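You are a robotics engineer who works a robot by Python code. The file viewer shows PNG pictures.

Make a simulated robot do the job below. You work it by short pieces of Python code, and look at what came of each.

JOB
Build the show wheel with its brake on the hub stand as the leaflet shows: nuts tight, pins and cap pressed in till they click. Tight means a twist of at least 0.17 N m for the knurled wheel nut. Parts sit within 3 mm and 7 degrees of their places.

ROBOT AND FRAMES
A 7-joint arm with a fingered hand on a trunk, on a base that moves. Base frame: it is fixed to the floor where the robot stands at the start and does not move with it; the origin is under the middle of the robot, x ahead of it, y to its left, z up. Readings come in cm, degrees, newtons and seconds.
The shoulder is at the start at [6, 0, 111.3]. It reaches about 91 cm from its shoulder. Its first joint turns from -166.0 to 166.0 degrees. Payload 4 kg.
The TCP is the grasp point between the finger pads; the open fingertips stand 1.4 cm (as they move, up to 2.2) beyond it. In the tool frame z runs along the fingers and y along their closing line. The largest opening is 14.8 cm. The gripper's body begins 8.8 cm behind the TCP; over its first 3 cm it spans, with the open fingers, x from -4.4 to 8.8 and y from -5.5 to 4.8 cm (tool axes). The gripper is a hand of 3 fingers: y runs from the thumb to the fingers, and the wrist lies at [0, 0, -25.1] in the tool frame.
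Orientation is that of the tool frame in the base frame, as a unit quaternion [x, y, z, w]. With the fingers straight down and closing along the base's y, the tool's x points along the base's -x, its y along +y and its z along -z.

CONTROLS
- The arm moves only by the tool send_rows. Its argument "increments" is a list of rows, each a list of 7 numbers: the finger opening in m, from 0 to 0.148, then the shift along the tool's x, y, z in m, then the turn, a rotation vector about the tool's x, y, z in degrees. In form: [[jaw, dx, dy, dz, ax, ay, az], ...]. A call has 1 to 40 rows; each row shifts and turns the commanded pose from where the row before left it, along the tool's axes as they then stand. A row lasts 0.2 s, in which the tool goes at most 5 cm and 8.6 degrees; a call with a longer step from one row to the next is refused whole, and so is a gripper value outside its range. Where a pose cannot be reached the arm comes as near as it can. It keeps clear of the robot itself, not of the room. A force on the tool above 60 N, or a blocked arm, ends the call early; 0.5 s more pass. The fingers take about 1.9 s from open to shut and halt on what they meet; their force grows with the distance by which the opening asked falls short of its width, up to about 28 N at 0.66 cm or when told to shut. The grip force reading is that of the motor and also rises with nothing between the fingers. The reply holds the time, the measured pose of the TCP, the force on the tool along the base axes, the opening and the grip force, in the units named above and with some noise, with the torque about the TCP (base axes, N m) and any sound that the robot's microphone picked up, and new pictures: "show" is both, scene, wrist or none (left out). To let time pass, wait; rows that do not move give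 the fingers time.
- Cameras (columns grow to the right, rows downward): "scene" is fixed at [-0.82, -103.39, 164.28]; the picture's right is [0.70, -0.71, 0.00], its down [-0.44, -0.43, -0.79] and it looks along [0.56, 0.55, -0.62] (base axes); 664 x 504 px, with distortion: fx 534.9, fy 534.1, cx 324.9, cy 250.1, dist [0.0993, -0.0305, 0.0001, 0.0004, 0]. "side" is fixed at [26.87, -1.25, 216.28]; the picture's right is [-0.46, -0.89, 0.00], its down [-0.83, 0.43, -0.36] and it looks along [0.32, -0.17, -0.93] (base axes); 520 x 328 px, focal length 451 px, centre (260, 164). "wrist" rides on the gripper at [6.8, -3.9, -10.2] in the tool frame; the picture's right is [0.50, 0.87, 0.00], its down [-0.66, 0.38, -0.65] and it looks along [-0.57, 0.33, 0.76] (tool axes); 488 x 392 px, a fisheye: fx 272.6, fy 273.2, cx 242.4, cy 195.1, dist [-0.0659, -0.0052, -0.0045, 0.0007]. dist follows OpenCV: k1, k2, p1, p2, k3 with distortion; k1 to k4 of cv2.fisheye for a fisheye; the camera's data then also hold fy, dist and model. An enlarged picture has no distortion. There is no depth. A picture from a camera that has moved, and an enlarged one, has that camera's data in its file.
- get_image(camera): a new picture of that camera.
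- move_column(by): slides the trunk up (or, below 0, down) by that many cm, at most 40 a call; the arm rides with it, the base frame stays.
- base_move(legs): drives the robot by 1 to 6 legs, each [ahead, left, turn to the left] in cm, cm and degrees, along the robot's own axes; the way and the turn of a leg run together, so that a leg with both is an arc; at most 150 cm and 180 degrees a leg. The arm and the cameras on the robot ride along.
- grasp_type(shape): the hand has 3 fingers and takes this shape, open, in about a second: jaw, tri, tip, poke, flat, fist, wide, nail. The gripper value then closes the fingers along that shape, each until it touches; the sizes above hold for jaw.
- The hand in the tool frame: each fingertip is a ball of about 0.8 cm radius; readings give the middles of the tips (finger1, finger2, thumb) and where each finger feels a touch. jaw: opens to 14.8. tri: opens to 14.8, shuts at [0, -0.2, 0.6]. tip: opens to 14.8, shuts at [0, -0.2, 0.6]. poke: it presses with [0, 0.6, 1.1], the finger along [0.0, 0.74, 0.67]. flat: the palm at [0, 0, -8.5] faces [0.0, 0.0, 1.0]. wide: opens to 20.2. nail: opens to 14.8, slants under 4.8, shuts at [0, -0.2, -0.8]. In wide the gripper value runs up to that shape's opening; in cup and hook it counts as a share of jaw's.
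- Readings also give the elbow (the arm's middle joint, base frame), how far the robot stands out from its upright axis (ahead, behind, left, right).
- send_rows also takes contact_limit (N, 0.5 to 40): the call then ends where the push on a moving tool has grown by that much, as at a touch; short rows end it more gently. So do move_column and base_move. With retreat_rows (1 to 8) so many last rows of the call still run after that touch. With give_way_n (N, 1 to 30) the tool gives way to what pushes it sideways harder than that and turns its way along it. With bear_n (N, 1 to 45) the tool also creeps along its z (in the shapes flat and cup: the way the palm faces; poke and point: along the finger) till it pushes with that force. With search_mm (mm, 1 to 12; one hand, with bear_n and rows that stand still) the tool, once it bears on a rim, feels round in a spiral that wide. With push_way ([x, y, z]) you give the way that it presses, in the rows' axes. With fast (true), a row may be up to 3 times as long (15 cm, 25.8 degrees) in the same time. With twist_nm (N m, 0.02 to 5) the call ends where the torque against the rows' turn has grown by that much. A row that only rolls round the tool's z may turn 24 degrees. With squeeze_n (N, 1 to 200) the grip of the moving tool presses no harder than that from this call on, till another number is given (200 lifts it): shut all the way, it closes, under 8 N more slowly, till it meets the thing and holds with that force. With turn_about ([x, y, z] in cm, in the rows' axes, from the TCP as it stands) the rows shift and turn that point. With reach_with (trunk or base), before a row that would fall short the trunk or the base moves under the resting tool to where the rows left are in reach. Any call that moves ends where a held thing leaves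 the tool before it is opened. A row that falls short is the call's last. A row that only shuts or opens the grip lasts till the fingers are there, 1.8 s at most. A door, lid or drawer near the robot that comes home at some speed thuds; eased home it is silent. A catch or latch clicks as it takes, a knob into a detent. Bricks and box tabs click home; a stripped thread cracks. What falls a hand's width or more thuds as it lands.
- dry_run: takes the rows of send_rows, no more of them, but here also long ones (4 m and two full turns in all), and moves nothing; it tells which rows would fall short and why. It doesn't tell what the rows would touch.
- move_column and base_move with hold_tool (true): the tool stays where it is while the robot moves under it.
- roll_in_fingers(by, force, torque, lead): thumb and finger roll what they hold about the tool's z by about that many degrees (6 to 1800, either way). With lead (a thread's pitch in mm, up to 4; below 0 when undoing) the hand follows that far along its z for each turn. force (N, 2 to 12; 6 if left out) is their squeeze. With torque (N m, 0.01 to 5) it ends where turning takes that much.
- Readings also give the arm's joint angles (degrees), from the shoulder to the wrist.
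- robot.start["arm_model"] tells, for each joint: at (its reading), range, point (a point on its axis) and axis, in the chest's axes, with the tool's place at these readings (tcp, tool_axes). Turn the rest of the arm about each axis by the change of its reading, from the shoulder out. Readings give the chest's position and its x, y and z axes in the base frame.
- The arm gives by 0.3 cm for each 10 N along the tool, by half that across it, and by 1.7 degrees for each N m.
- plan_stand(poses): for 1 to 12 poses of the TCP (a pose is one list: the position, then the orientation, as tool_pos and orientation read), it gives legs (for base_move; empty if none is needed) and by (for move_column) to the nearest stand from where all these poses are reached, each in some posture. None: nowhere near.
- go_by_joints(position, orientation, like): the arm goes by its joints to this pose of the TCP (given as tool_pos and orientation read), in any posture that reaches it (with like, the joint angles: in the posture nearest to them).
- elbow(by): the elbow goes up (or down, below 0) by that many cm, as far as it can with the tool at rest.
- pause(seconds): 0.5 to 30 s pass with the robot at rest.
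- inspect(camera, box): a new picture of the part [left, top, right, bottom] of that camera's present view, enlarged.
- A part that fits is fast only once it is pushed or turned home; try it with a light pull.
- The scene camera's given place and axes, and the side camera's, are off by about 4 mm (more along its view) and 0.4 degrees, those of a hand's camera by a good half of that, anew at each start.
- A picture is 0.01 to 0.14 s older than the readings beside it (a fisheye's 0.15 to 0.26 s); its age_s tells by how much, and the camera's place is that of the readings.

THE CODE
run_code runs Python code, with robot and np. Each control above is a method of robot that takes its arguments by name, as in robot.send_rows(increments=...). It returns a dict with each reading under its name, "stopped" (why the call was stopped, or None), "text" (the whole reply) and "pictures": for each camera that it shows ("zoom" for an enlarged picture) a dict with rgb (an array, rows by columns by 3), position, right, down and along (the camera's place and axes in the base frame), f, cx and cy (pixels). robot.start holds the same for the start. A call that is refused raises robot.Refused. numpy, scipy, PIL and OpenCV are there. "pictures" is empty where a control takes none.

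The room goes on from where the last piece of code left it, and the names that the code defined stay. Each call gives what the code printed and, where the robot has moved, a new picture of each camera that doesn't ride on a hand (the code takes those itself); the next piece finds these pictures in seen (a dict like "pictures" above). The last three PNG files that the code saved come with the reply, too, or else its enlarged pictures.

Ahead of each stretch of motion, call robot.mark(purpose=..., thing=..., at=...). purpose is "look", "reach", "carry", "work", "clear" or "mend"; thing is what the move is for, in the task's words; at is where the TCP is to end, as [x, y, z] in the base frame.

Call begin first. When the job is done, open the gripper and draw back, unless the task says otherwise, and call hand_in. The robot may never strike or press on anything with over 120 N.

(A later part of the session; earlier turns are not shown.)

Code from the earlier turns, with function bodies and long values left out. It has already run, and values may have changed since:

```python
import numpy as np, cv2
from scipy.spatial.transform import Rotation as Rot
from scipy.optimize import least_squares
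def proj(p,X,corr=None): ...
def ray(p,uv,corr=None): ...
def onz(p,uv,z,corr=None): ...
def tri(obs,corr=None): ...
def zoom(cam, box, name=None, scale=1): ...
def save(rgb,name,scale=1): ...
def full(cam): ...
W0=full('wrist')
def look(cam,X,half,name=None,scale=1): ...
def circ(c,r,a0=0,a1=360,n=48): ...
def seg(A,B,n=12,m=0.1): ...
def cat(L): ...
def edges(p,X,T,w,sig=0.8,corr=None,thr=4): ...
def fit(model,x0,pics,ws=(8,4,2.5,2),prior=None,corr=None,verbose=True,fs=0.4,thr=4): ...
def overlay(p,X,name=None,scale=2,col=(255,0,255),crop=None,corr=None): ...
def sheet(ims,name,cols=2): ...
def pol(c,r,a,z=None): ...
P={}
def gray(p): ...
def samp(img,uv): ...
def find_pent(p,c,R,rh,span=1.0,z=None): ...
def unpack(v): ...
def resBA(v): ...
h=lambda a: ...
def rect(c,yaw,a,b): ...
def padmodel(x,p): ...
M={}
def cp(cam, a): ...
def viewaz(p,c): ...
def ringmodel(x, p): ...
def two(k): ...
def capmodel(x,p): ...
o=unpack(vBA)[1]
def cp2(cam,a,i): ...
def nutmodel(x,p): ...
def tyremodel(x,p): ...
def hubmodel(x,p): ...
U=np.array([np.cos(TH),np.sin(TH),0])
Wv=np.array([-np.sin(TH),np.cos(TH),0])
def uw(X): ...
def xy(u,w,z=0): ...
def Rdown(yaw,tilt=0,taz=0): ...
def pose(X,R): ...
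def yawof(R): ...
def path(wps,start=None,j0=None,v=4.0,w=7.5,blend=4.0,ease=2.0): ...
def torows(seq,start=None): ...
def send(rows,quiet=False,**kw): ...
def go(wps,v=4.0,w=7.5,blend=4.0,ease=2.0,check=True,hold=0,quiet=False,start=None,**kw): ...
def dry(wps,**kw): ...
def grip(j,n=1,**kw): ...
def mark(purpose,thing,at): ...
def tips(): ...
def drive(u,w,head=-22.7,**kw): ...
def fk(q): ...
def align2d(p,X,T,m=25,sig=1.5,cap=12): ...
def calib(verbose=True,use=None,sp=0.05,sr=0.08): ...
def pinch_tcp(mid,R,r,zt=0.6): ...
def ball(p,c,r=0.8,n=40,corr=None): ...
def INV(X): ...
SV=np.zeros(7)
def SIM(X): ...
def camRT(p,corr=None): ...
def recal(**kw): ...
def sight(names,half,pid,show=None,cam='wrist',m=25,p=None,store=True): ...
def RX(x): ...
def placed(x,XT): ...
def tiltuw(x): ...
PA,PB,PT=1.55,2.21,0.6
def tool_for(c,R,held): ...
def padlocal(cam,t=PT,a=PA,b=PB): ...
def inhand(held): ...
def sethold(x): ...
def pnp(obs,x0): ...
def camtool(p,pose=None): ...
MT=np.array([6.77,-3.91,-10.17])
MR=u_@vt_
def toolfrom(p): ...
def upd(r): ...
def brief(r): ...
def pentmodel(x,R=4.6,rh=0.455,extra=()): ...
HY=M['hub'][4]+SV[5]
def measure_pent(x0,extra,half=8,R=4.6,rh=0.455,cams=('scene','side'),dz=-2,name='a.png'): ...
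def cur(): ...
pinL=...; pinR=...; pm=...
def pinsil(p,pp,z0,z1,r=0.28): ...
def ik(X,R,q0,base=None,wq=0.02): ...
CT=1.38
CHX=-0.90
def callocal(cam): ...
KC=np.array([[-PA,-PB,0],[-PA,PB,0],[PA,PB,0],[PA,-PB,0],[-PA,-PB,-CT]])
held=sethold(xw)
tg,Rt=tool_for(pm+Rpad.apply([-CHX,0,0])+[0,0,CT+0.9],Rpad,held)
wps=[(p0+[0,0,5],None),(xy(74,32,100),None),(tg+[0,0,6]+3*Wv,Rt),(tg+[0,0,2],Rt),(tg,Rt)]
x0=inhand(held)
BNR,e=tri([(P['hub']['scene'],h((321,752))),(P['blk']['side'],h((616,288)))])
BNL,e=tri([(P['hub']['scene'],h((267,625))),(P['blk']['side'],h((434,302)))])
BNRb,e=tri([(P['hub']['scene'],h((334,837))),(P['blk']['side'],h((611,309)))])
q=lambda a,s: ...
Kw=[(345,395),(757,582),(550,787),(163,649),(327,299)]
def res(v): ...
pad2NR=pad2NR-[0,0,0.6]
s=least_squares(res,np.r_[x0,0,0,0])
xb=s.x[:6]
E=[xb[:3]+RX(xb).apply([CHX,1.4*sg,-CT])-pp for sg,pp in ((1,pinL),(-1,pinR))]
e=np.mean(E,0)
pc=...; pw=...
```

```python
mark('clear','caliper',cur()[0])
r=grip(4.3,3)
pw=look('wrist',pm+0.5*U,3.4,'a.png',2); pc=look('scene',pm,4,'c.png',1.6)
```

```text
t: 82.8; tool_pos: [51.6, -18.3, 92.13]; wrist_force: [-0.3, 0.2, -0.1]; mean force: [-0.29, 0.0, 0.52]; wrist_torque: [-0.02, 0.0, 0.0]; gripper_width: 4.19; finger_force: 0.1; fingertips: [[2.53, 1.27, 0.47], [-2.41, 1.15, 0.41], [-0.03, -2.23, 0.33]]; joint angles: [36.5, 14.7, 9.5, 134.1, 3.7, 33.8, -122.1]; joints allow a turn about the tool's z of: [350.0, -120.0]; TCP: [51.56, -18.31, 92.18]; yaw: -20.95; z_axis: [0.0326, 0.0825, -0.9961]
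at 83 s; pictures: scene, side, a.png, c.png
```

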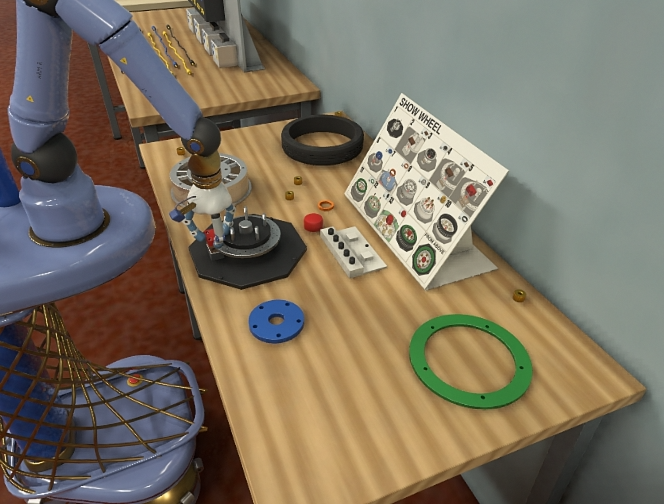

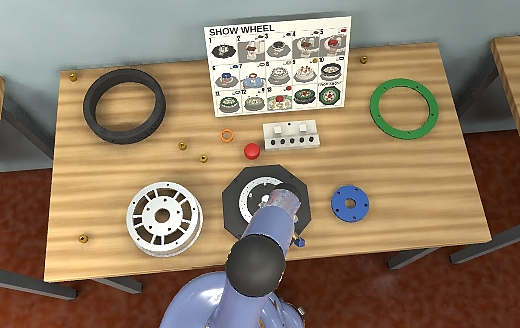

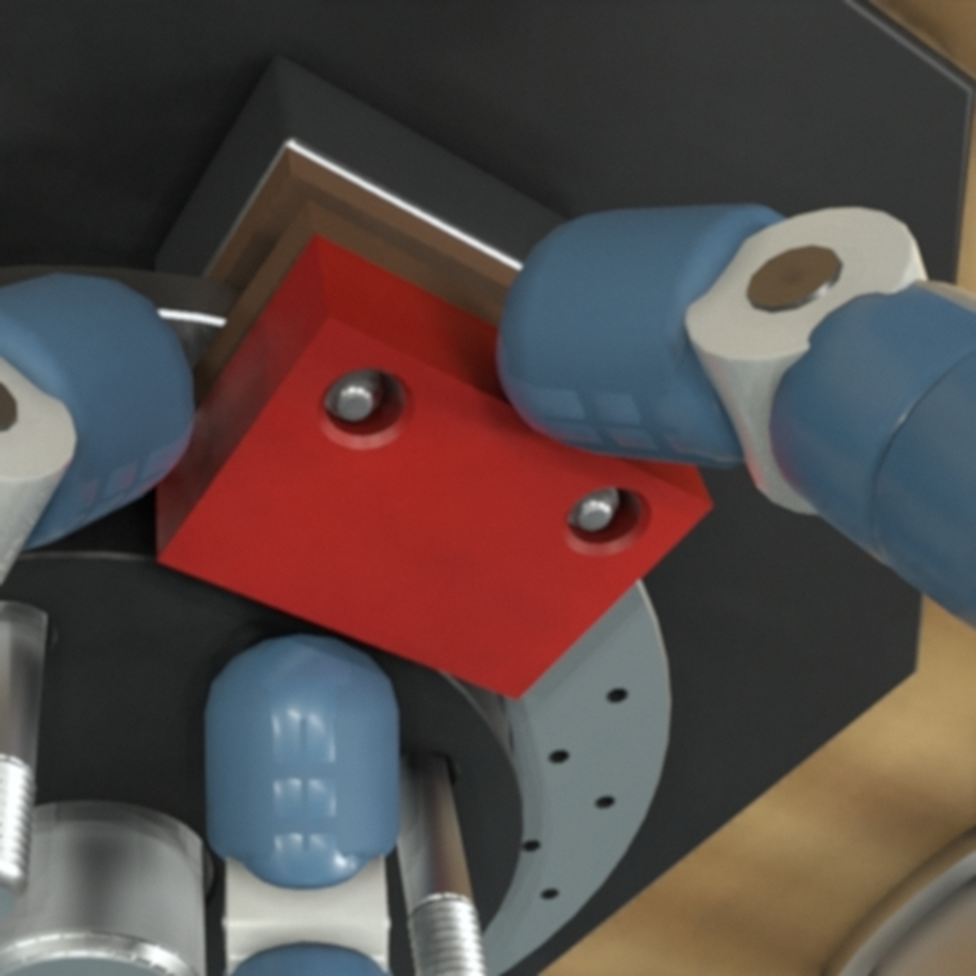

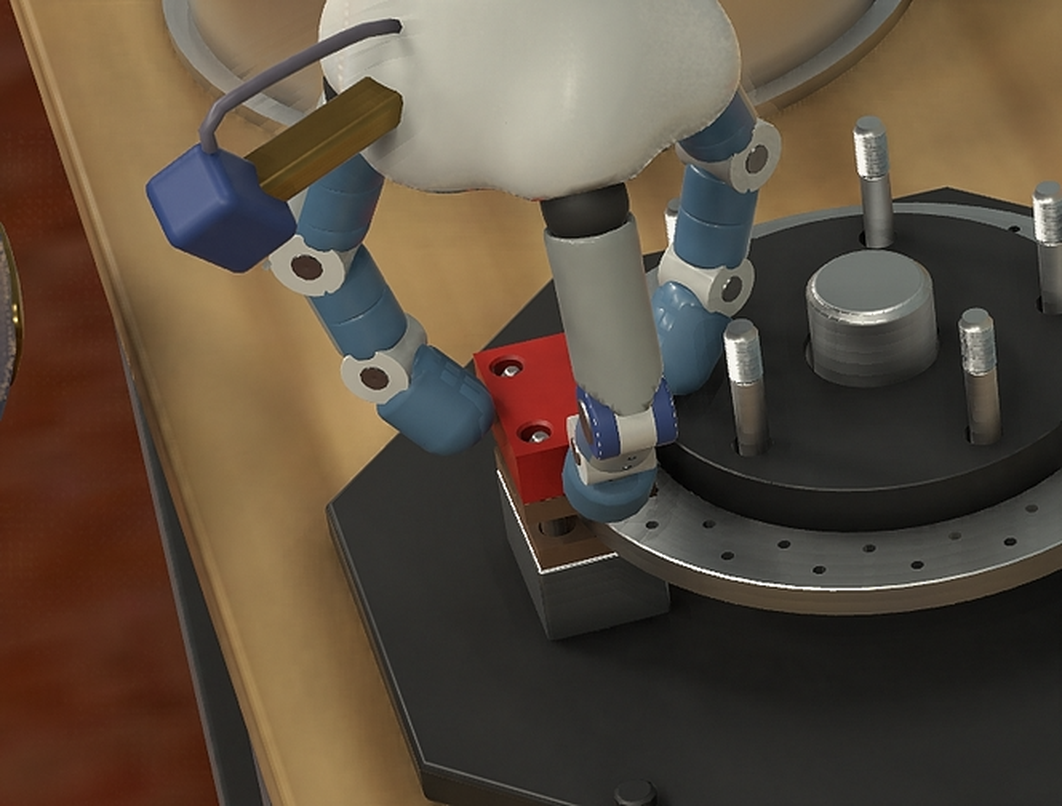

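```python
p0,R0=cur()
bc=SIM([*M['blue'][:2],86.13]); bph=o['blue'][2]+SV[5]
Rg=Rdown(-52.6+(bph-HY)); print(bc,bph,yawof(Rg))
hov=np.r_[bc[:2],88.6]
wps=[(p0+[0,0,5.5],R0,4.3),(np.r_[bc[:2],97.5]+6*Wv,Rg,11),(hov+[0,0,3],Rg,12.8),(hov,Rg,12.8)]
mark('reach','spacer',np.r_[bc[:2],86.5])
r=go(wps,v=3.5,hold=3)
ims=[sight([f'blue{i}' for i in range(5)],7,8,show=1.5,m=20)]; sheet(ims,'a.png',1); W=full('wrist'); print(toolfrom(W)[0])
pc=look('scene',pm,4,'c.png',1.3)
```

```text
[ 47.86  -42.819  86.354] 18.438451755346485 -11.571001751137501
t: 86.1; tool_pos: [47.84, -42.96, 88.77]; wrist_force: [0.3, -0.1, 0.0]; mean force: [0.1, 0.06, 0.08]; wrist_torque: [0.01, 0.0, 0.04]; gripper_width: 12.74; finger_force: 0.1; fingertips: [[6.11, 3.46, 0.55], [-6.2, 3.69, 0.57], [-0.01, -7.19, 0.68]]; joint angles: [49.6, 41.2, 4.0, 94.3, -4.1, 44.6, -144.5]; joints allow a turn about the tool's z of: [360.0, -70.0]; TCP: [47.89, -42.92, 88.68]; yaw: -11.89; z_axis: [-0.0041, -0.0027, -1.0]
blue0 [-0.108 -0.109] r0.431 e0.02  | blue1 [-0.058 -0.141] r0.434 e0.04  | blue2 [-0.018 -0.113] r0.446 e0.04  | blue3 [-0.035 -0.064] r0.446 e0.04  | blue4 [-0.092 -0.061] r0.435 e0.02 
[ 47.939 -42.873  88.597]
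at 86 s; pictures: scene, side, a.png, c.png
```

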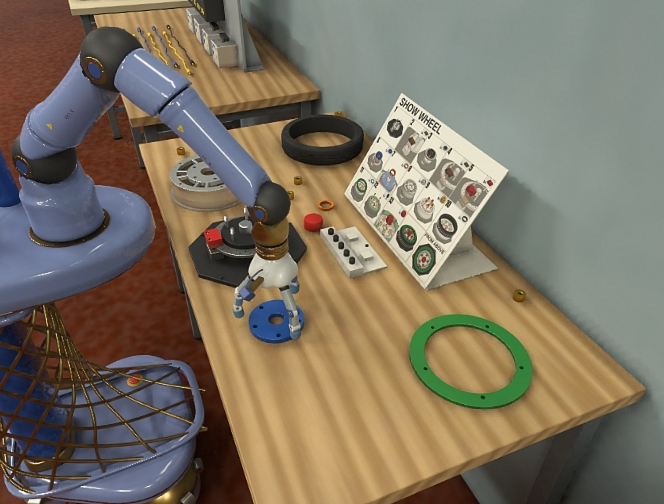

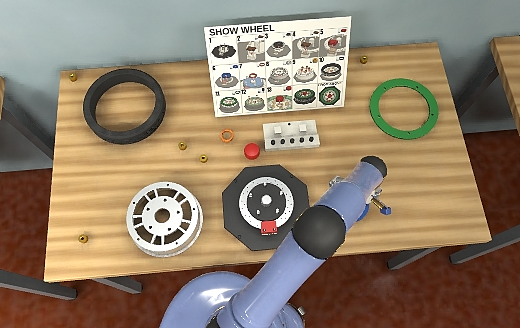

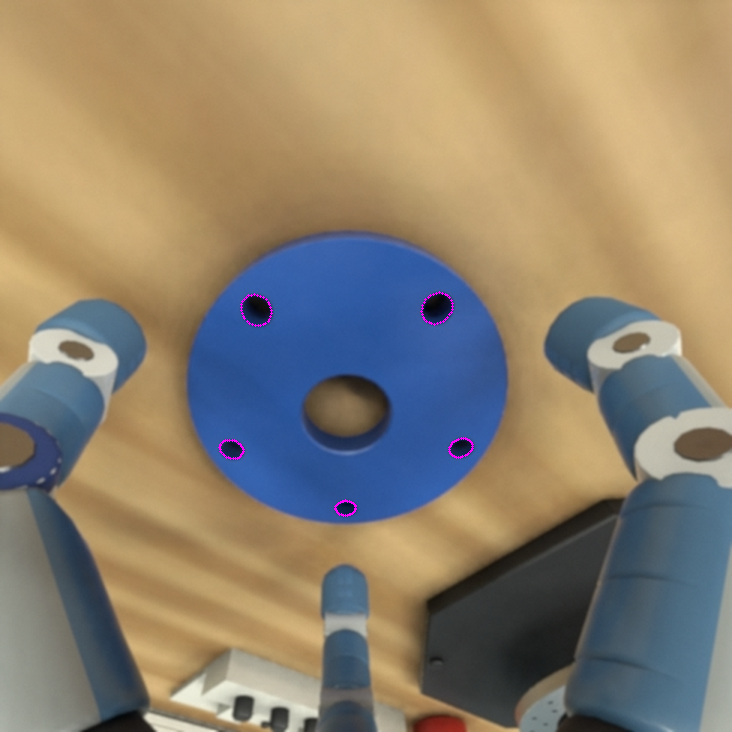

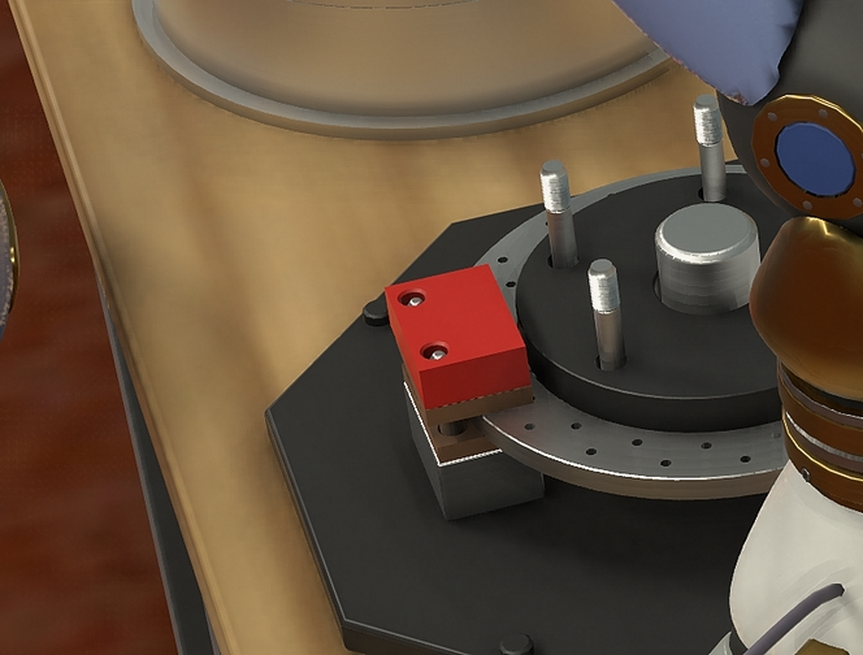

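```python
recal(sp=0.09,sr=0.12)
HY=M['hub'][4]+SV[5]; HC=SIM([*M['hub'][:2],88.93]); STUD=SIM(M['hub'][:3])[2]; TZ=SIM([60,-20,84.99])[2]; print(HC,STUD,TZ)
bc=SIM([*M['blue'][:2],86.13])
r=go([(np.r_[bc[:2],SIM([47,-42,84.99])[2]+1.25],Rg)],v=0.6,contact_limit=3)
r=grip(10.0,3,squeeze_n=18)
pw=look('wrist',bc,7)
xw=fit(lambda x,p:pentmodel(x,rh=0.44),[*bc,bph,0,0],[pw],ws=(6,3,2),prior=[1,1,1,5,5,5],thr=1.5)
overlay(pw,pentmodel(xw)[0],'a.png',1.5); held=sethold(xw); print(held[0])
```

```text
sim [ 0.305 -0.099  0.145  0.007  0.035  0.014 -0.186] sd [0.081 0.089 0.161 0.066 0.057 0.068 0.123]
wrist [-0.231 -0.054 -0.119 -0.125 -0.354  0.222] sd [0.094 0.132 0.113 0.084 0.084 0.086]
rms 0.25
pose dev [[-0.006  0.036  0.025 -0.022 -0.038 -0.006]
 [-0.066 -0.098 -0.012 -0.043 -0.016  0.079]
 [-0.017 -0.001  0.052  0.009  0.047 -0.02 ]
 [-0.072  0.062 -0.007 -0.021 -0.025 -0.004]
 [ 0.004 -0.044  0.028  0.031 -0.096  0.009]
 [ 0.003  0.02  -0.005  0.007  0.023  0.004]
 [ 0.104 -0.027 -0.109  0.023  0.038  0.011]
 [-0.011 -0.047  0.041  0.026 -0.004 -0.027]
 [ 0.025  0.087 -0.041 -0.039 -0.003  0.005]]
[ 58.946 -20.125  89.076] 94.51844831433385 85.14232982470878
t: 87.9; tool_pos: [47.77, -42.74, 86.5]; wrist_force: [-0.5, 0.0, 0.6]; wrist_torque: [-0.01, -0.02, -0.01]; gripper_width: 12.74; finger_force: 0.1; fingertips: [[6.11, 3.46, 0.55], [-6.2, 3.69, 0.57], [-0.01, -7.19, 0.68]]; joint angles: [50.3, 43.6, 4.5, 94.5, -4.2, 42.3, -145.3]; joints allow a turn about the tool's z of: [360.0, -70.0]; TCP: [47.82, -42.79, 86.52]; yaw: -11.32; z_axis: [0.0025, 0.0031, -1.0]
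t: 89.3; tool_pos: [47.77, -42.71, 86.48]; wrist_force: [0.3, 1.0, -0.3]; mean force: [0.43, 0.21, 0.23]; wrist_torque: [0.04, 0.04, 0.0]; gripper_width: 10.62; finger_force: 17.5; fingertips: [[5.29, 2.82, 0.63], [-5.22, 2.9, 0.52], [-0.02, -6.29, 0.75]]; touch: [[4.87, 2.72, 0.65], [-4.78, 2.69, 0.58], [0.04, -5.8, 0.55]]; joint angles: [50.3, 43.6, 4.4, 94.4, -4.2, 42.3, -145.2]; joints allow a turn about the tool's z of: [360.0, -70.0]; TCP: [47.81, -42.76, 86.5]; yaw: -11.33; z_axis: [0.0009, 0.0036, -1.0]
[ 47.829 -42.986  86.347  18.571  -0.02    0.137] [('wrist', 100, 100, 0.1)]
[-0.059 -0.22   0.151]
at 89 s; pictures: scene, side, a.png
```

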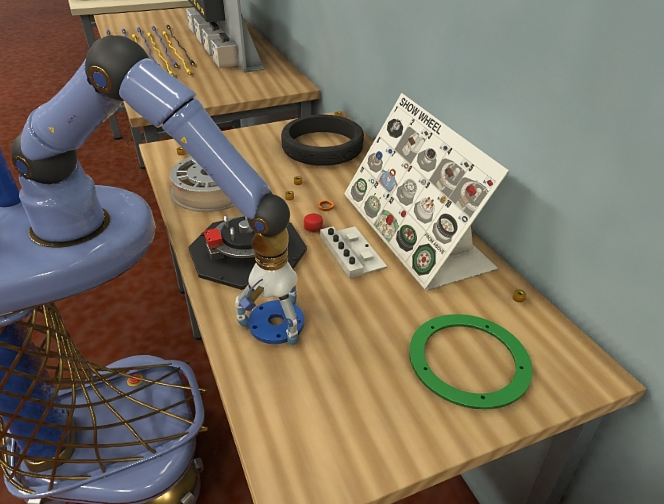

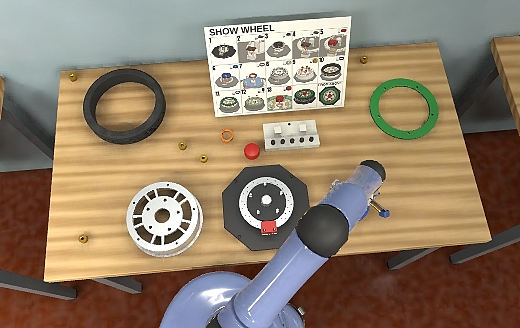

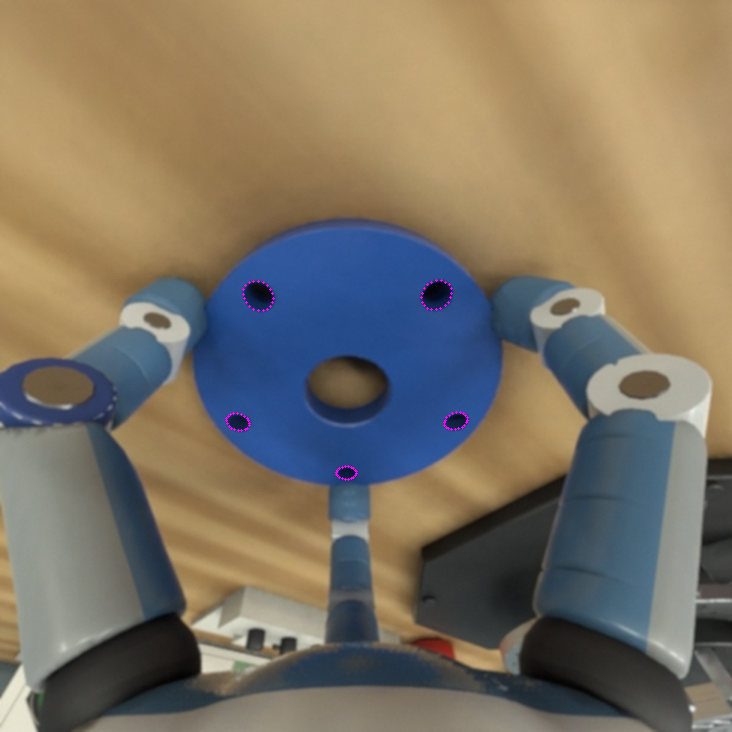

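```python
def sethold_w(x,p):
    p0,R0=toolfrom(p); return (R0.inv().apply(np.array(x[:3])-p0),R0.inv()*RX(x))
held=sethold_w(xw,pw); print(held[0])
Rhub=Rot.from_euler('z',HY,degrees=True)
tg,Rt=tool_for([HC[0],HC[1],STUD+1.13+0.6],Rhub,held)
p0,R0=cur()
wps=[(p0+[0,0,11.5],R0),(tg+[0,0,2.5]-2*Wv,Rt),(tg,Rt)]
mark('carry','spacer',tg); r=go(wps,v=3.2,hold=3)
EB=[(5.59,-0.02,72),(1.62,0,24)]
xs=measure_pent(inhand(held),EB); print(inhand(held))
W=full('wrist'); save(W['rgb'],'b.png',2)
```

```text
[-0.006 -0.181  0.171]
t: 92.8; tool_pos: [59.06, -20.16, 96.26]; wrist_force: [-0.9, 0.0, -3.1]; mean force: [0.29, 0.11, -3.05]; wrist_torque: [0.05, -0.01, 0.0]; gripper_width: 10.6; finger_force: 18.3; fingertips: [[5.21, 2.95, 0.54], [-5.22, 2.9, 0.52], [-0.02, -6.29, 0.75]]; touch: [[4.83, 2.69, 0.65], [-4.81, 2.74, 0.63], [-0.04, -5.82, 0.48]]; joint angles: [21.9, 16.2, 4.8, 121.1, -1.9, 42.5, -75.8]; joints allow a turn about the tool's z of: [310.0, -150.0]; TCP: [59.1, -20.13, 96.21]; yaw: -52.74; z_axis: [0.0043, -0.0035, -1.0]
[ 59.007 -20.293  96.05  -23.24   -0.164  -0.187] [('scene', 185, 196, 0.28), ('side', 110, 196, 0.7)]
off [ 0.061 -0.168] yaw -0.59 tilt [-0.16 -0.19]
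[ 58.956 -20.243  96.042 -22.883  -0.21    0.052]
at 93 s; pictures: scene, side, a.png, b.png
```

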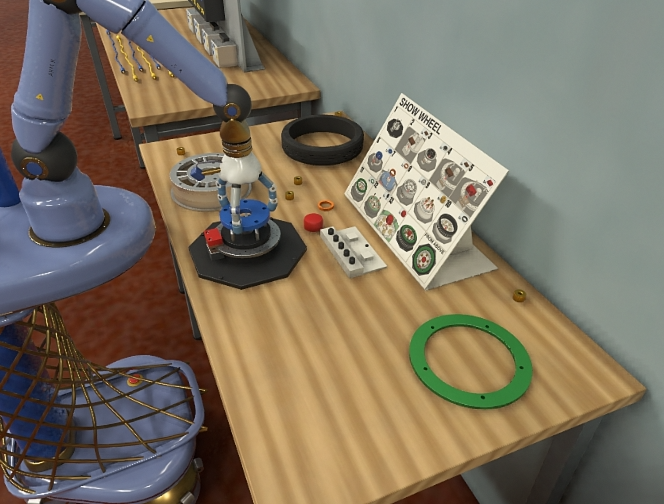

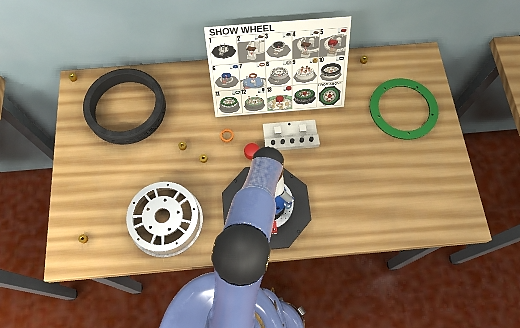

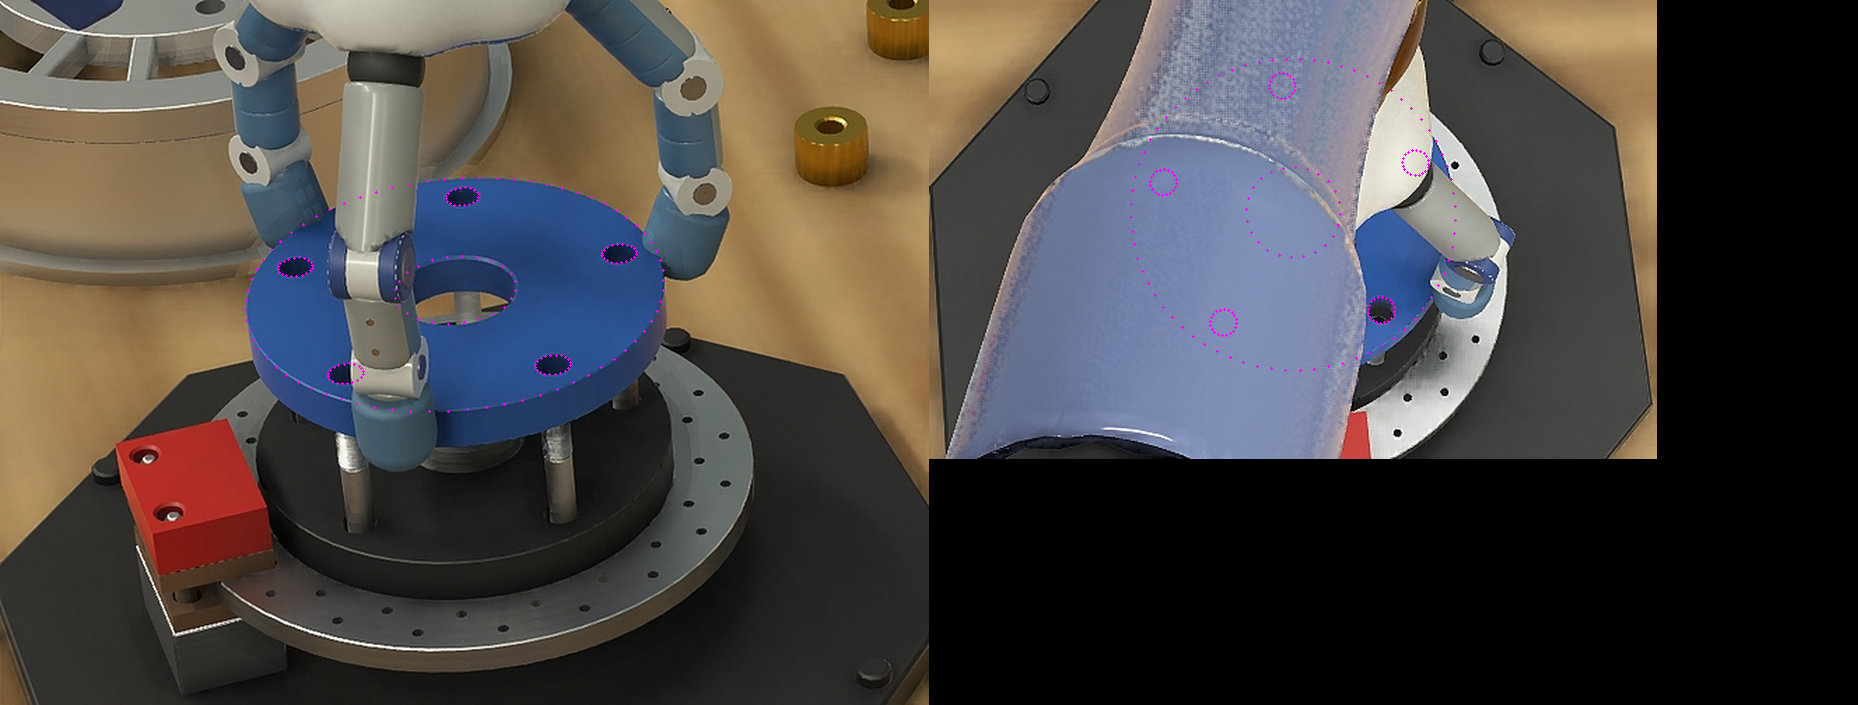

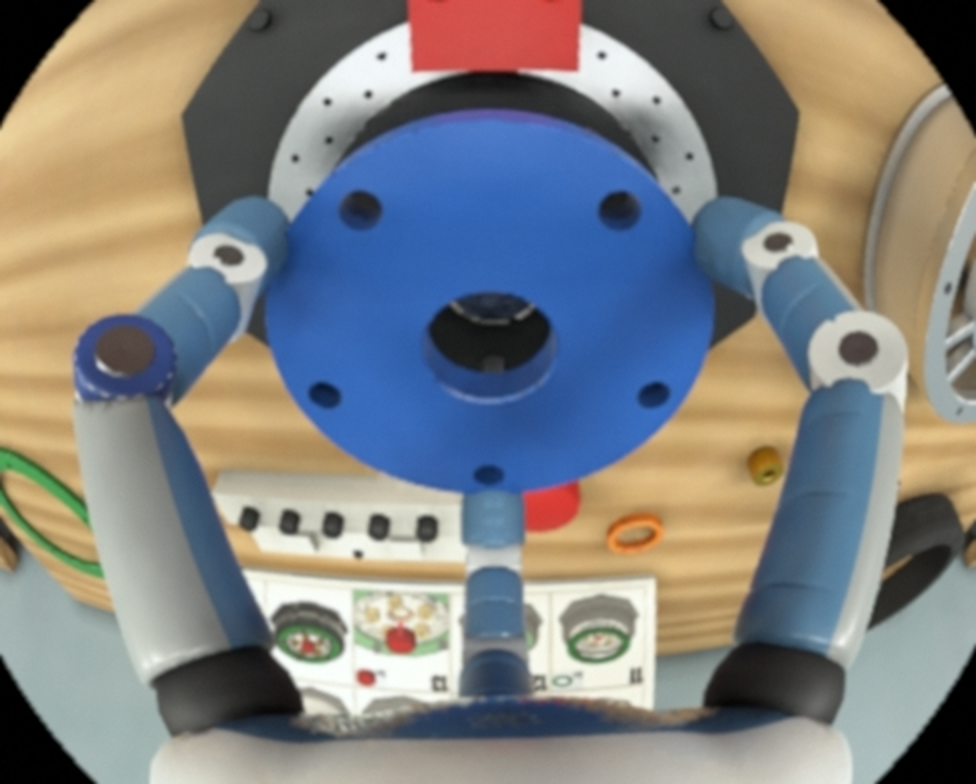

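```python
held=sethold(xs); p0,R0=cur()
d=np.r_[HC[:2]-xs[:2],0]*1.1; R1=Rot.from_euler('z',0.55,degrees=True)*R0
mark('carry','spacer',p0+d+[0,0,-3.8])
r=go([(p0+d+[0,0,-0.1],R1),(p0+d+[0,0,-1.0],R1),(p0+d+[0,0,-4.0],R1)],v=0.45,w=1,blend=0.1,contact_limit=7)
x0=inhand(held)
xs=measure_pent(x0,EB,dz=0)
```

```text
stopped: stopped in row 9: the force on the tool changed by as much as was asked; the commanded pose now lies on the row's line, as far along as the tool got; t: 95.0; tool_pos: [59.07, -19.96, 94.48]; wrist_force: [-0.2, -0.1, -2.2]; wrist_torque: [0.02, 0.03, -0.01]; gripper_width: 10.56; finger_force: 17.8; fingertips: [[5.19, 3.03, 0.56], [-5.22, 2.9, 0.52], [-0.02, -6.29, 0.75]]; touch: [[4.78, 2.64, 0.58], [-4.79, 2.67, 0.58], [0.02, -5.89, 0.51]]; joint angles: [21.7, 18.2, 4.8, 122.4, -2.3, 39.2, -75.7]; joints allow a turn about the tool's z of: [310.0, -150.0]; stopped in row 9: the force on the tool changed by as much as was asked; the commanded pose now lies on the row's line, as far along as the tool got; TCP: [59.14, -19.92, 94.41]; yaw: -52.28; z_axis: [0.0046, -0.0029, -1.0]
[ 59.009 -20.061  94.166 -22.855  -0.013  -0.306] [('scene', 166, 196, 0.3), ('side', 83, 196, 0.73)]
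off [0.063 0.064] yaw -0.21 tilt [-0.01 -0.31]
at 95 s; pictures: scene, side, a.png
```

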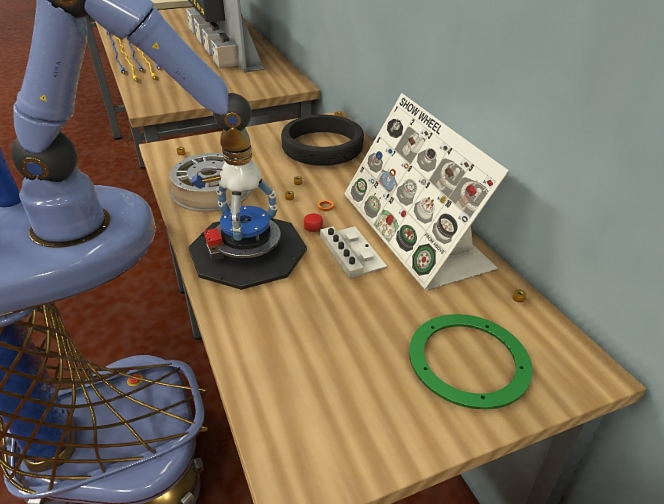

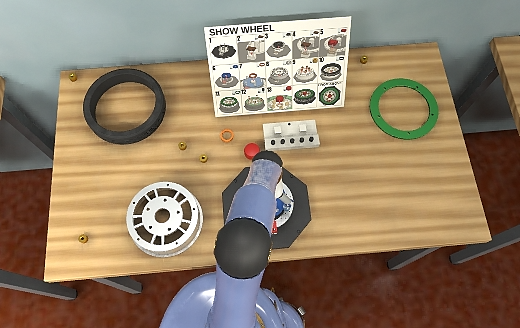

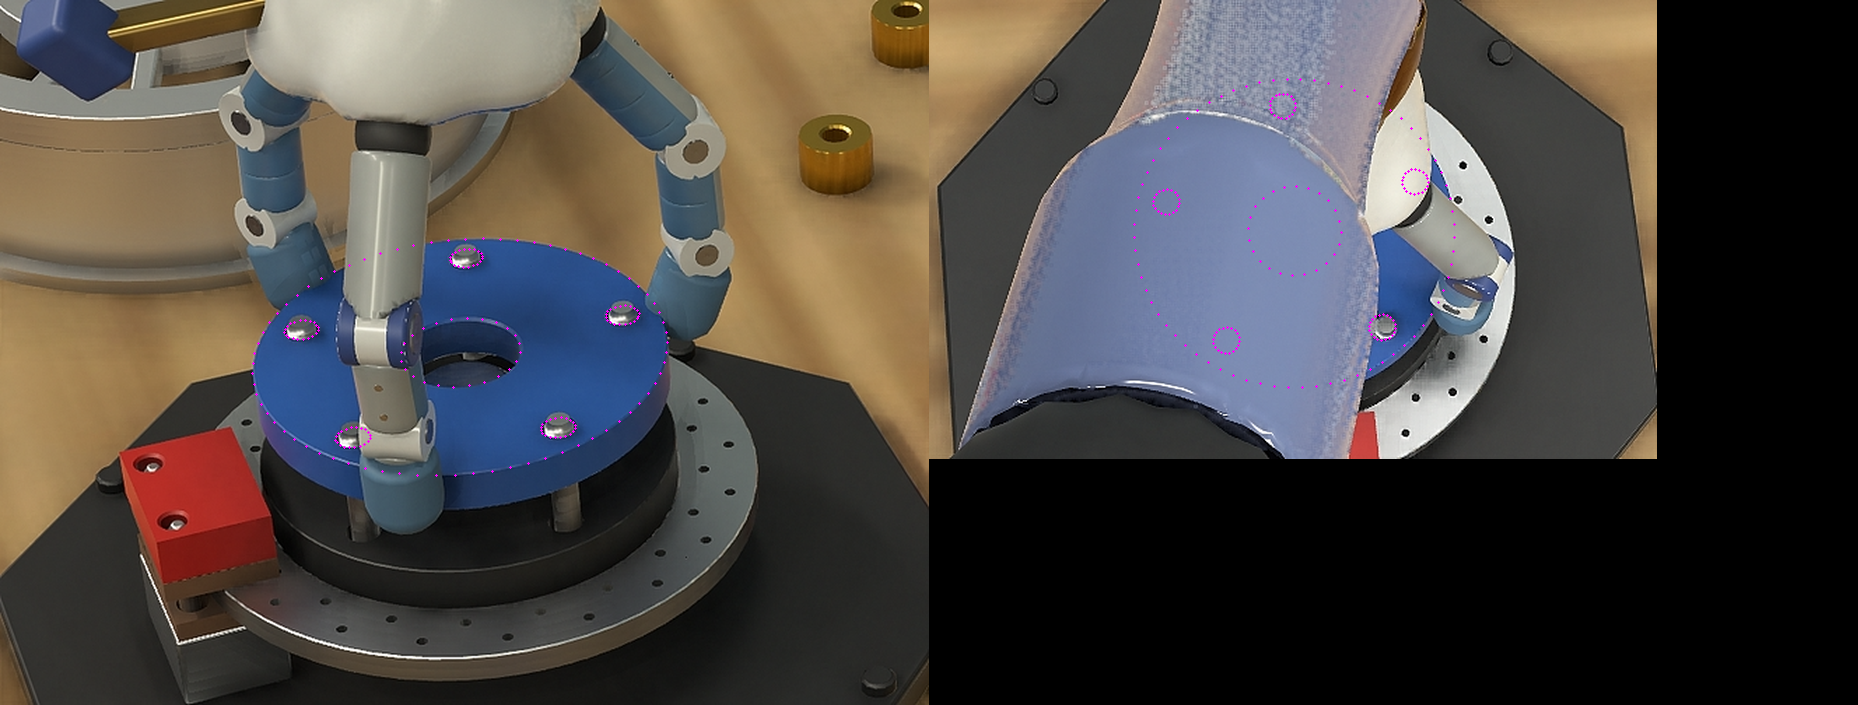

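```python
p0,R0=cur(); d=np.array([-0.06,-0.07,0])
r=go([(p0+d+[0,0,-0.1],R0),(p0+d+[0,0,-2.15],R0)],v=0.4,blend=0.1,contact_limit=8)
xs=measure_pent(inhand(held),EB,dz=0)
```

```text
stopped: stopped in row 8: the force on the tool changed by as much as was asked; the commanded pose now lies on the row's line, as far along as the tool got; t: 97.5; tool_pos: [58.94, -20.04, 92.54]; wrist_force: [0.7, -0.6, -0.4]; wrist_torque: [0.0, 0.0, -0.02]; gripper_width: 10.25; finger_force: 18.2; fingertips: [[5.05, 2.79, 0.59], [-4.99, 2.92, 0.64], [0.03, -6.12, 0.71]]; touch: [[4.82, 2.6, 0.59], [-4.7, 2.76, 0.64], [-0.02, -5.75, 0.46]]; joint angles: [21.5, 20.6, 4.6, 123.1, -2.7, 36.0, -75.4]; joints allow a turn about the tool's z of: [310.0, -150.0]; stopped in row 8: the force on the tool changed by as much as was asked; the commanded pose now lies on the row's line, as far along as the tool got; TCP: [58.94, -19.93, 92.54]; yaw: -52.4; z_axis: [0.0037, -0.0031, -1.0]
[ 58.884 -20.123  92.336 -22.392   0.028  -0.146] [('scene', 176, 196, 0.33), ('side', 89, 196, 0.93)]
off [-0.062  0.002] yaw 0.26 tilt [ 0.03 -0.15]
at 97 s; pictures: scene, side, a.png
```

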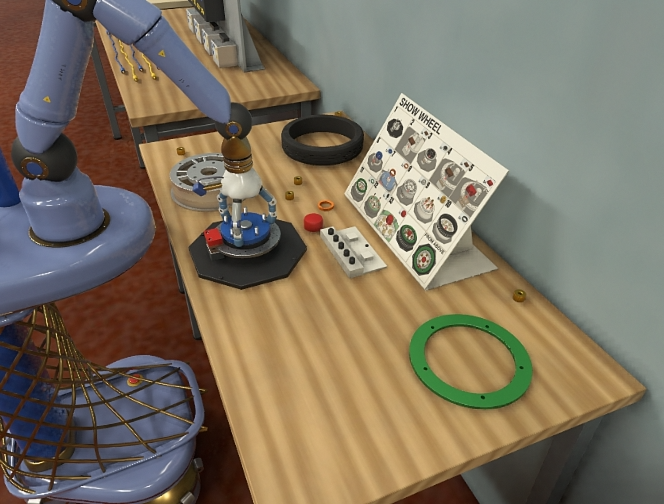

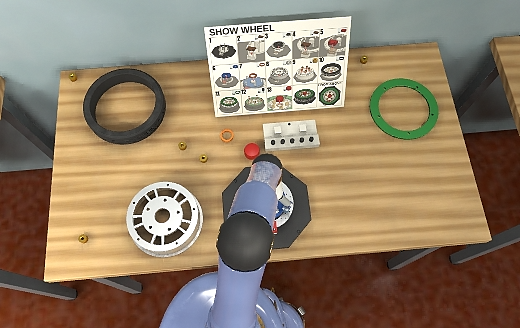

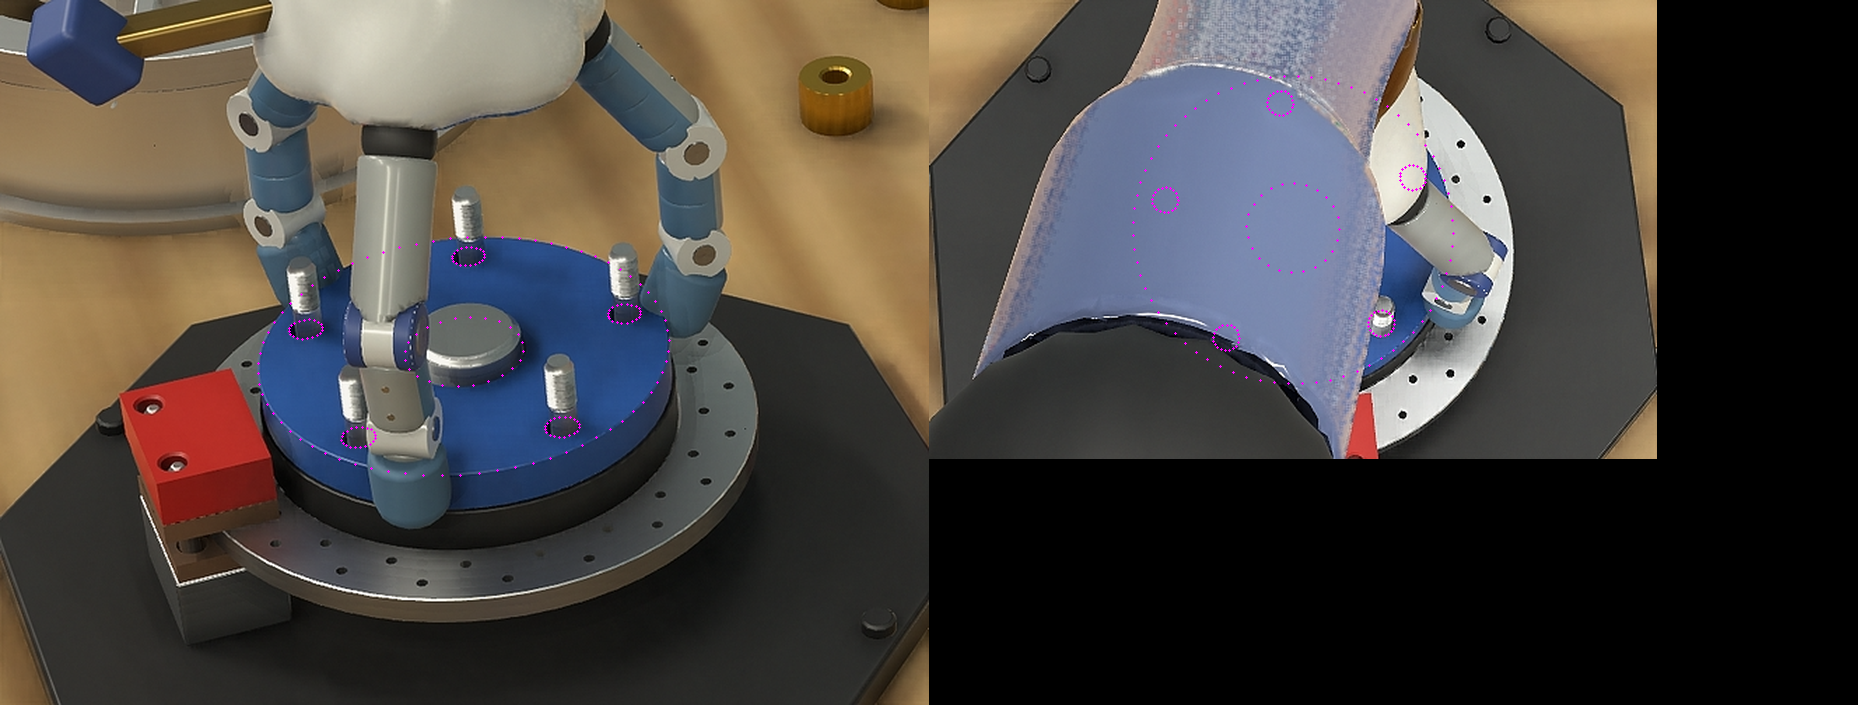

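```python
pt=dict(W0); pt['position']=MT; pt['right'],pt['down'],pt['along']=MR.T
for lab,az,side,pts_ in (('r8.2',-90,1,[(167,231),(140,350)]),('r6.2',-90,1,[(228,255),(125,350)]),('r4.0',-90,1,[(302,286),(165,350)]),('r3.3',-90,1,[(330,295),(188,352)]),('r2.37',30,-1,[(648,275),(766,350)]),('r1.72',-90,1,[(386,322),(236,357)])):
    e=np.array([np.cos(np.radians(az)),np.sin(np.radians(az)),0]); n=side*np.array([-e[1],e[0],0]); out=[]
    for a,off in zip(pts_,(0.85,0.95)):
        t,v_=ray(pt,h(a)); X=t+v_*(off-t@n)/(v_@n); out.append((round(X@e,2),round(X[2],2)))
    print(lab,'DIP,PIP (r,z)',out)
p0,R0=cur()
mark('clear','spacer',p0+[0,0,5])
r=grip(12.2,1,quiet=True)
oc=SIM(M['oring'][:3]); tz=SIM([85,-20,84.99])[2]
Rg=Rdown(-52.6-36); hov=np.r_[oc[:2],tz+3.0]
p0,R0=cur()
wps=[(p0+[0,0,5.5],R0,12.2),(np.r_[oc[:2],97]-4*U,Rg,5.5),(hov+[0,0,3],Rg,5.0),(hov,Rg,5.0)]
mark('reach','centring ring',np.r_[oc[:2],tz+1.2])
r=go(wps,v=3.2,hold=3)
pw=look('wrist',oc,3)
xo=fit(lambda x,p:cat([circ([x[0],x[1],oc[2]],2.07,n=48),circ([x[0],x[1],oc[2]],1.58,n=36)]),oc[:2]+align2d(pw,*cat([circ(oc,2.07),circ(oc,1.58)]),m=30)[0][:2],[pw],ws=(4,3,2)); print(oc,toolfrom(pw)[0])
overlay(pw,circ([*xo,oc[2]],2.07)[0],'a.png',1.5); W=full('wrist'); save(W['rgb'],'b.png',2)
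```

```text
r8.2 DIP,PIP (r,z) [(np.float64(7.83), np.float64(-1.79)), (np.float64(6.6), np.float64(-4.94))]
r6.2 DIP,PIP (r,z) [(np.float64(6.39), np.float64(-1.73)), (np.float64(6.82), np.float64(-5.07))]
r4.0 DIP,PIP (r,z) [(np.float64(4.77), np.float64(-1.71)), (np.float64(6.25), np.float64(-4.73))]
r3.3 DIP,PIP (r,z) [(np.float64(4.19), np.float64(-1.62)), (np.float64(5.91), np.float64(-4.57))]
r2.37 DIP,PIP (r,z) [(np.float64(4.03), np.float64(-0.71)), (np.float64(5.27), np.float64(-4.17))]
r1.72 DIP,PIP (r,z) [(np.float64(2.99), np.float64(-1.69)), (np.float64(5.18), np.float64(-4.26))]
t: 102.3; tool_pos: [85.33, -20.19, 88.12]; wrist_force: [-0.1, -1.5, 0.2]; mean force: [-0.32, -0.12, 0.37]; wrist_torque: [0.01, 0.01, 0.01]; gripper_width: 4.92; finger_force: 0.0; fingertips: [[2.85, 1.72, 0.56], [-2.8, 1.68, 0.57], [0.0, -3.24, 0.64]]; joint angles: [1.4, 57.1, 0.4, 63.2, -0.2, 59.3, -25.5]; joints allow a turn about the tool's z of: [220.0, -170.0]; TCP: [85.43, -20.16, 88.2]; yaw: -88.28; z_axis: [0.0057, 0.0005, -1.0]
[ 85.442 -20.087] [('wrist', 74, 84, 0.82)]
[ 85.431 -20.062  85.864] [ 85.522 -20.125  88.278]
at 102 s; pictures: scene, side, a.png, b.png
```

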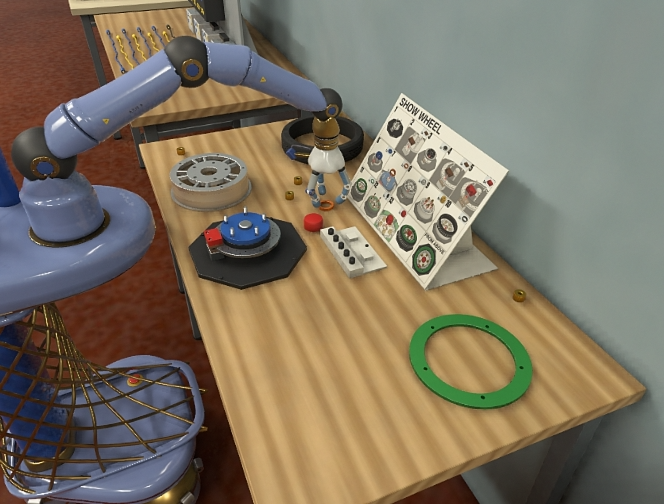

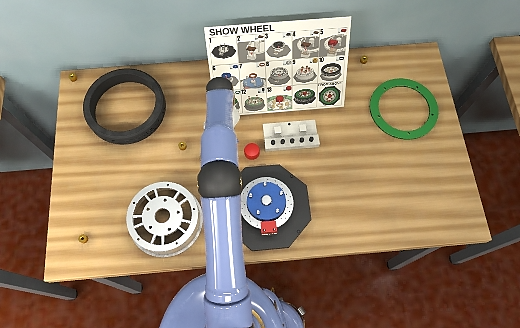

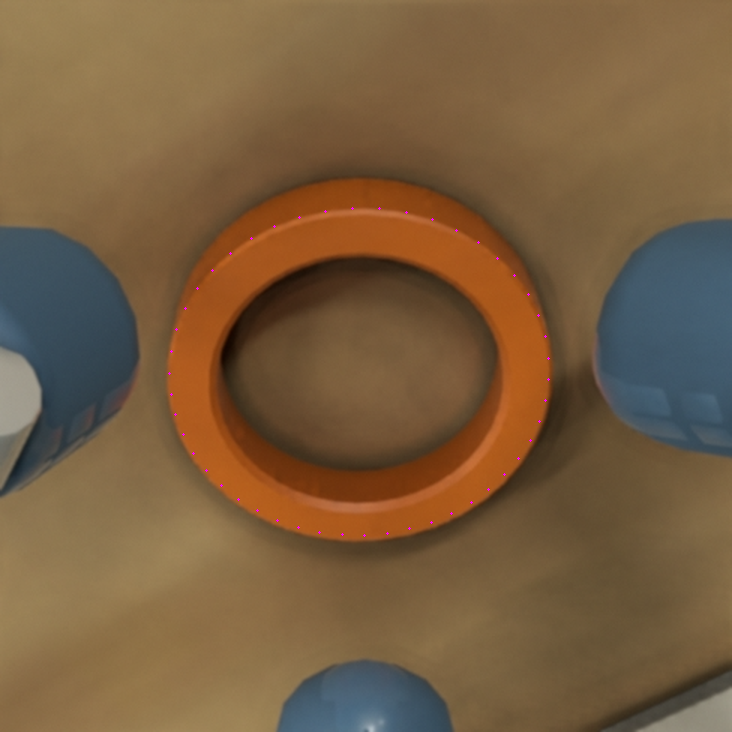

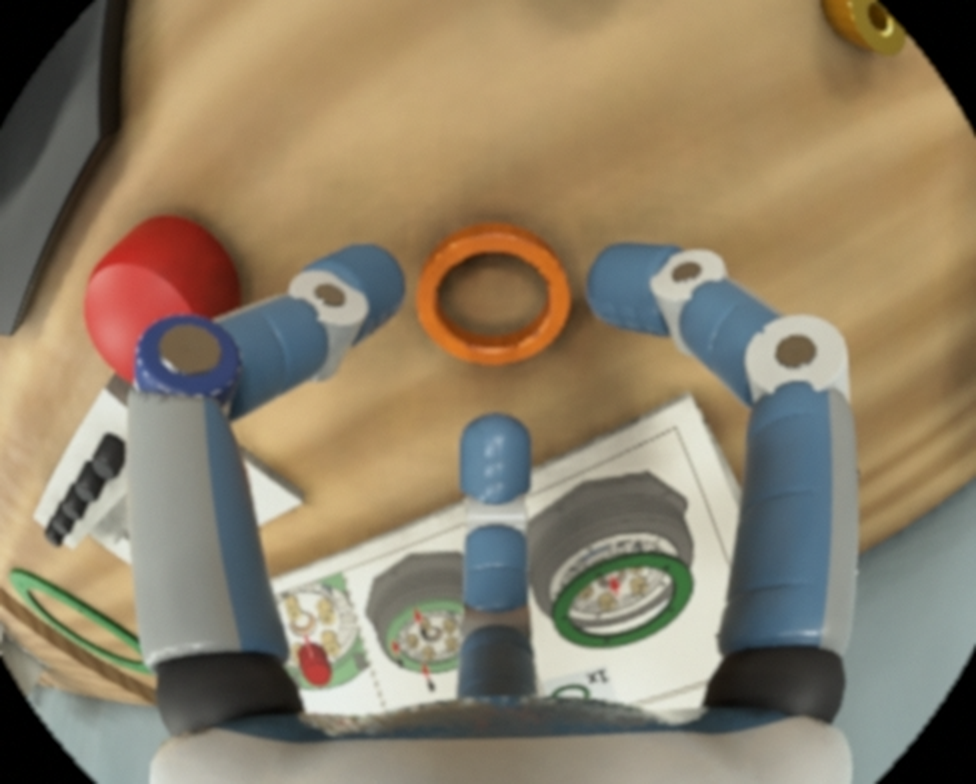

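```python
p0,R0=cur(); d=np.r_[xo-toolfrom(pw)[0][:2],0]
r=go([(np.r_[(p0+d)[:2],tz+1.0],Rg)],v=0.4,contact_limit=2.5)
r=grip(0,2,squeeze_n=9)
pw=look('wrist',oc,3.2,'a.png',1.5); pc=look('scene',oc,3,'c.png',1.5)
```

```text
stopped: stopped in row 8: the force on the tool changed by as much as was asked; the commanded pose now lies on the row's line, as far along as the tool got; t: 104.4; tool_pos: [85.41, -20.11, 86.48]; wrist_force: [0.5, 0.5, 0.4]; wrist_torque: [0.05, -0.01, -0.01]; gripper_width: 4.96; finger_force: 0.0; fingertips: [[2.85, 1.72, 0.56], [-2.72, 1.68, 0.58], [0.0, -3.24, 0.64]]; touch: [[2.89, 1.54, 1.53], None, None]; joint angles: [1.0, 58.8, 0.1, 63.2, -0.4, 58.0, -24.7]; joints allow a turn about the tool's z of: [220.0, -170.0]; stopped in row 8: the force on the tool changed by as much as was asked; the commanded pose now lies on the row's line, as far along as the tool got; TCP: [85.44, -20.01, 86.49]; yaw: -88.83; z_axis: [0.0007, -0.0037, -1.0]
t: 106.1; tool_pos: [85.37, -20.13, 86.88]; wrist_force: [1.1, -0.1, 6.8]; mean force: [0.16, 0.16, 2.56]; wrist_torque: [-0.01, 0.01, 0.01]; gripper_width: 3.47; finger_force: 7.8; fingertips: [[2.04, 1.12, 0.56], [-1.9, 1.08, 0.39], [-0.08, -2.1, 0.41]]; touch: [[1.8, 1.02, 1.06], [-1.75, 0.78, 1.16], [0.0, -2.1, 1.06]]; joint angles: [1.0, 58.5, 0.1, 63.1, -0.4, 58.2, -24.7]; joints allow a turn about the tool's z of: [220.0, -170.0]; TCP: [85.38, -20.08, 86.91]; yaw: -88.85; z_axis: [0.0013, -0.004, -1.0]
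at 106 s; pictures: scene, side, a.png, c.png
```

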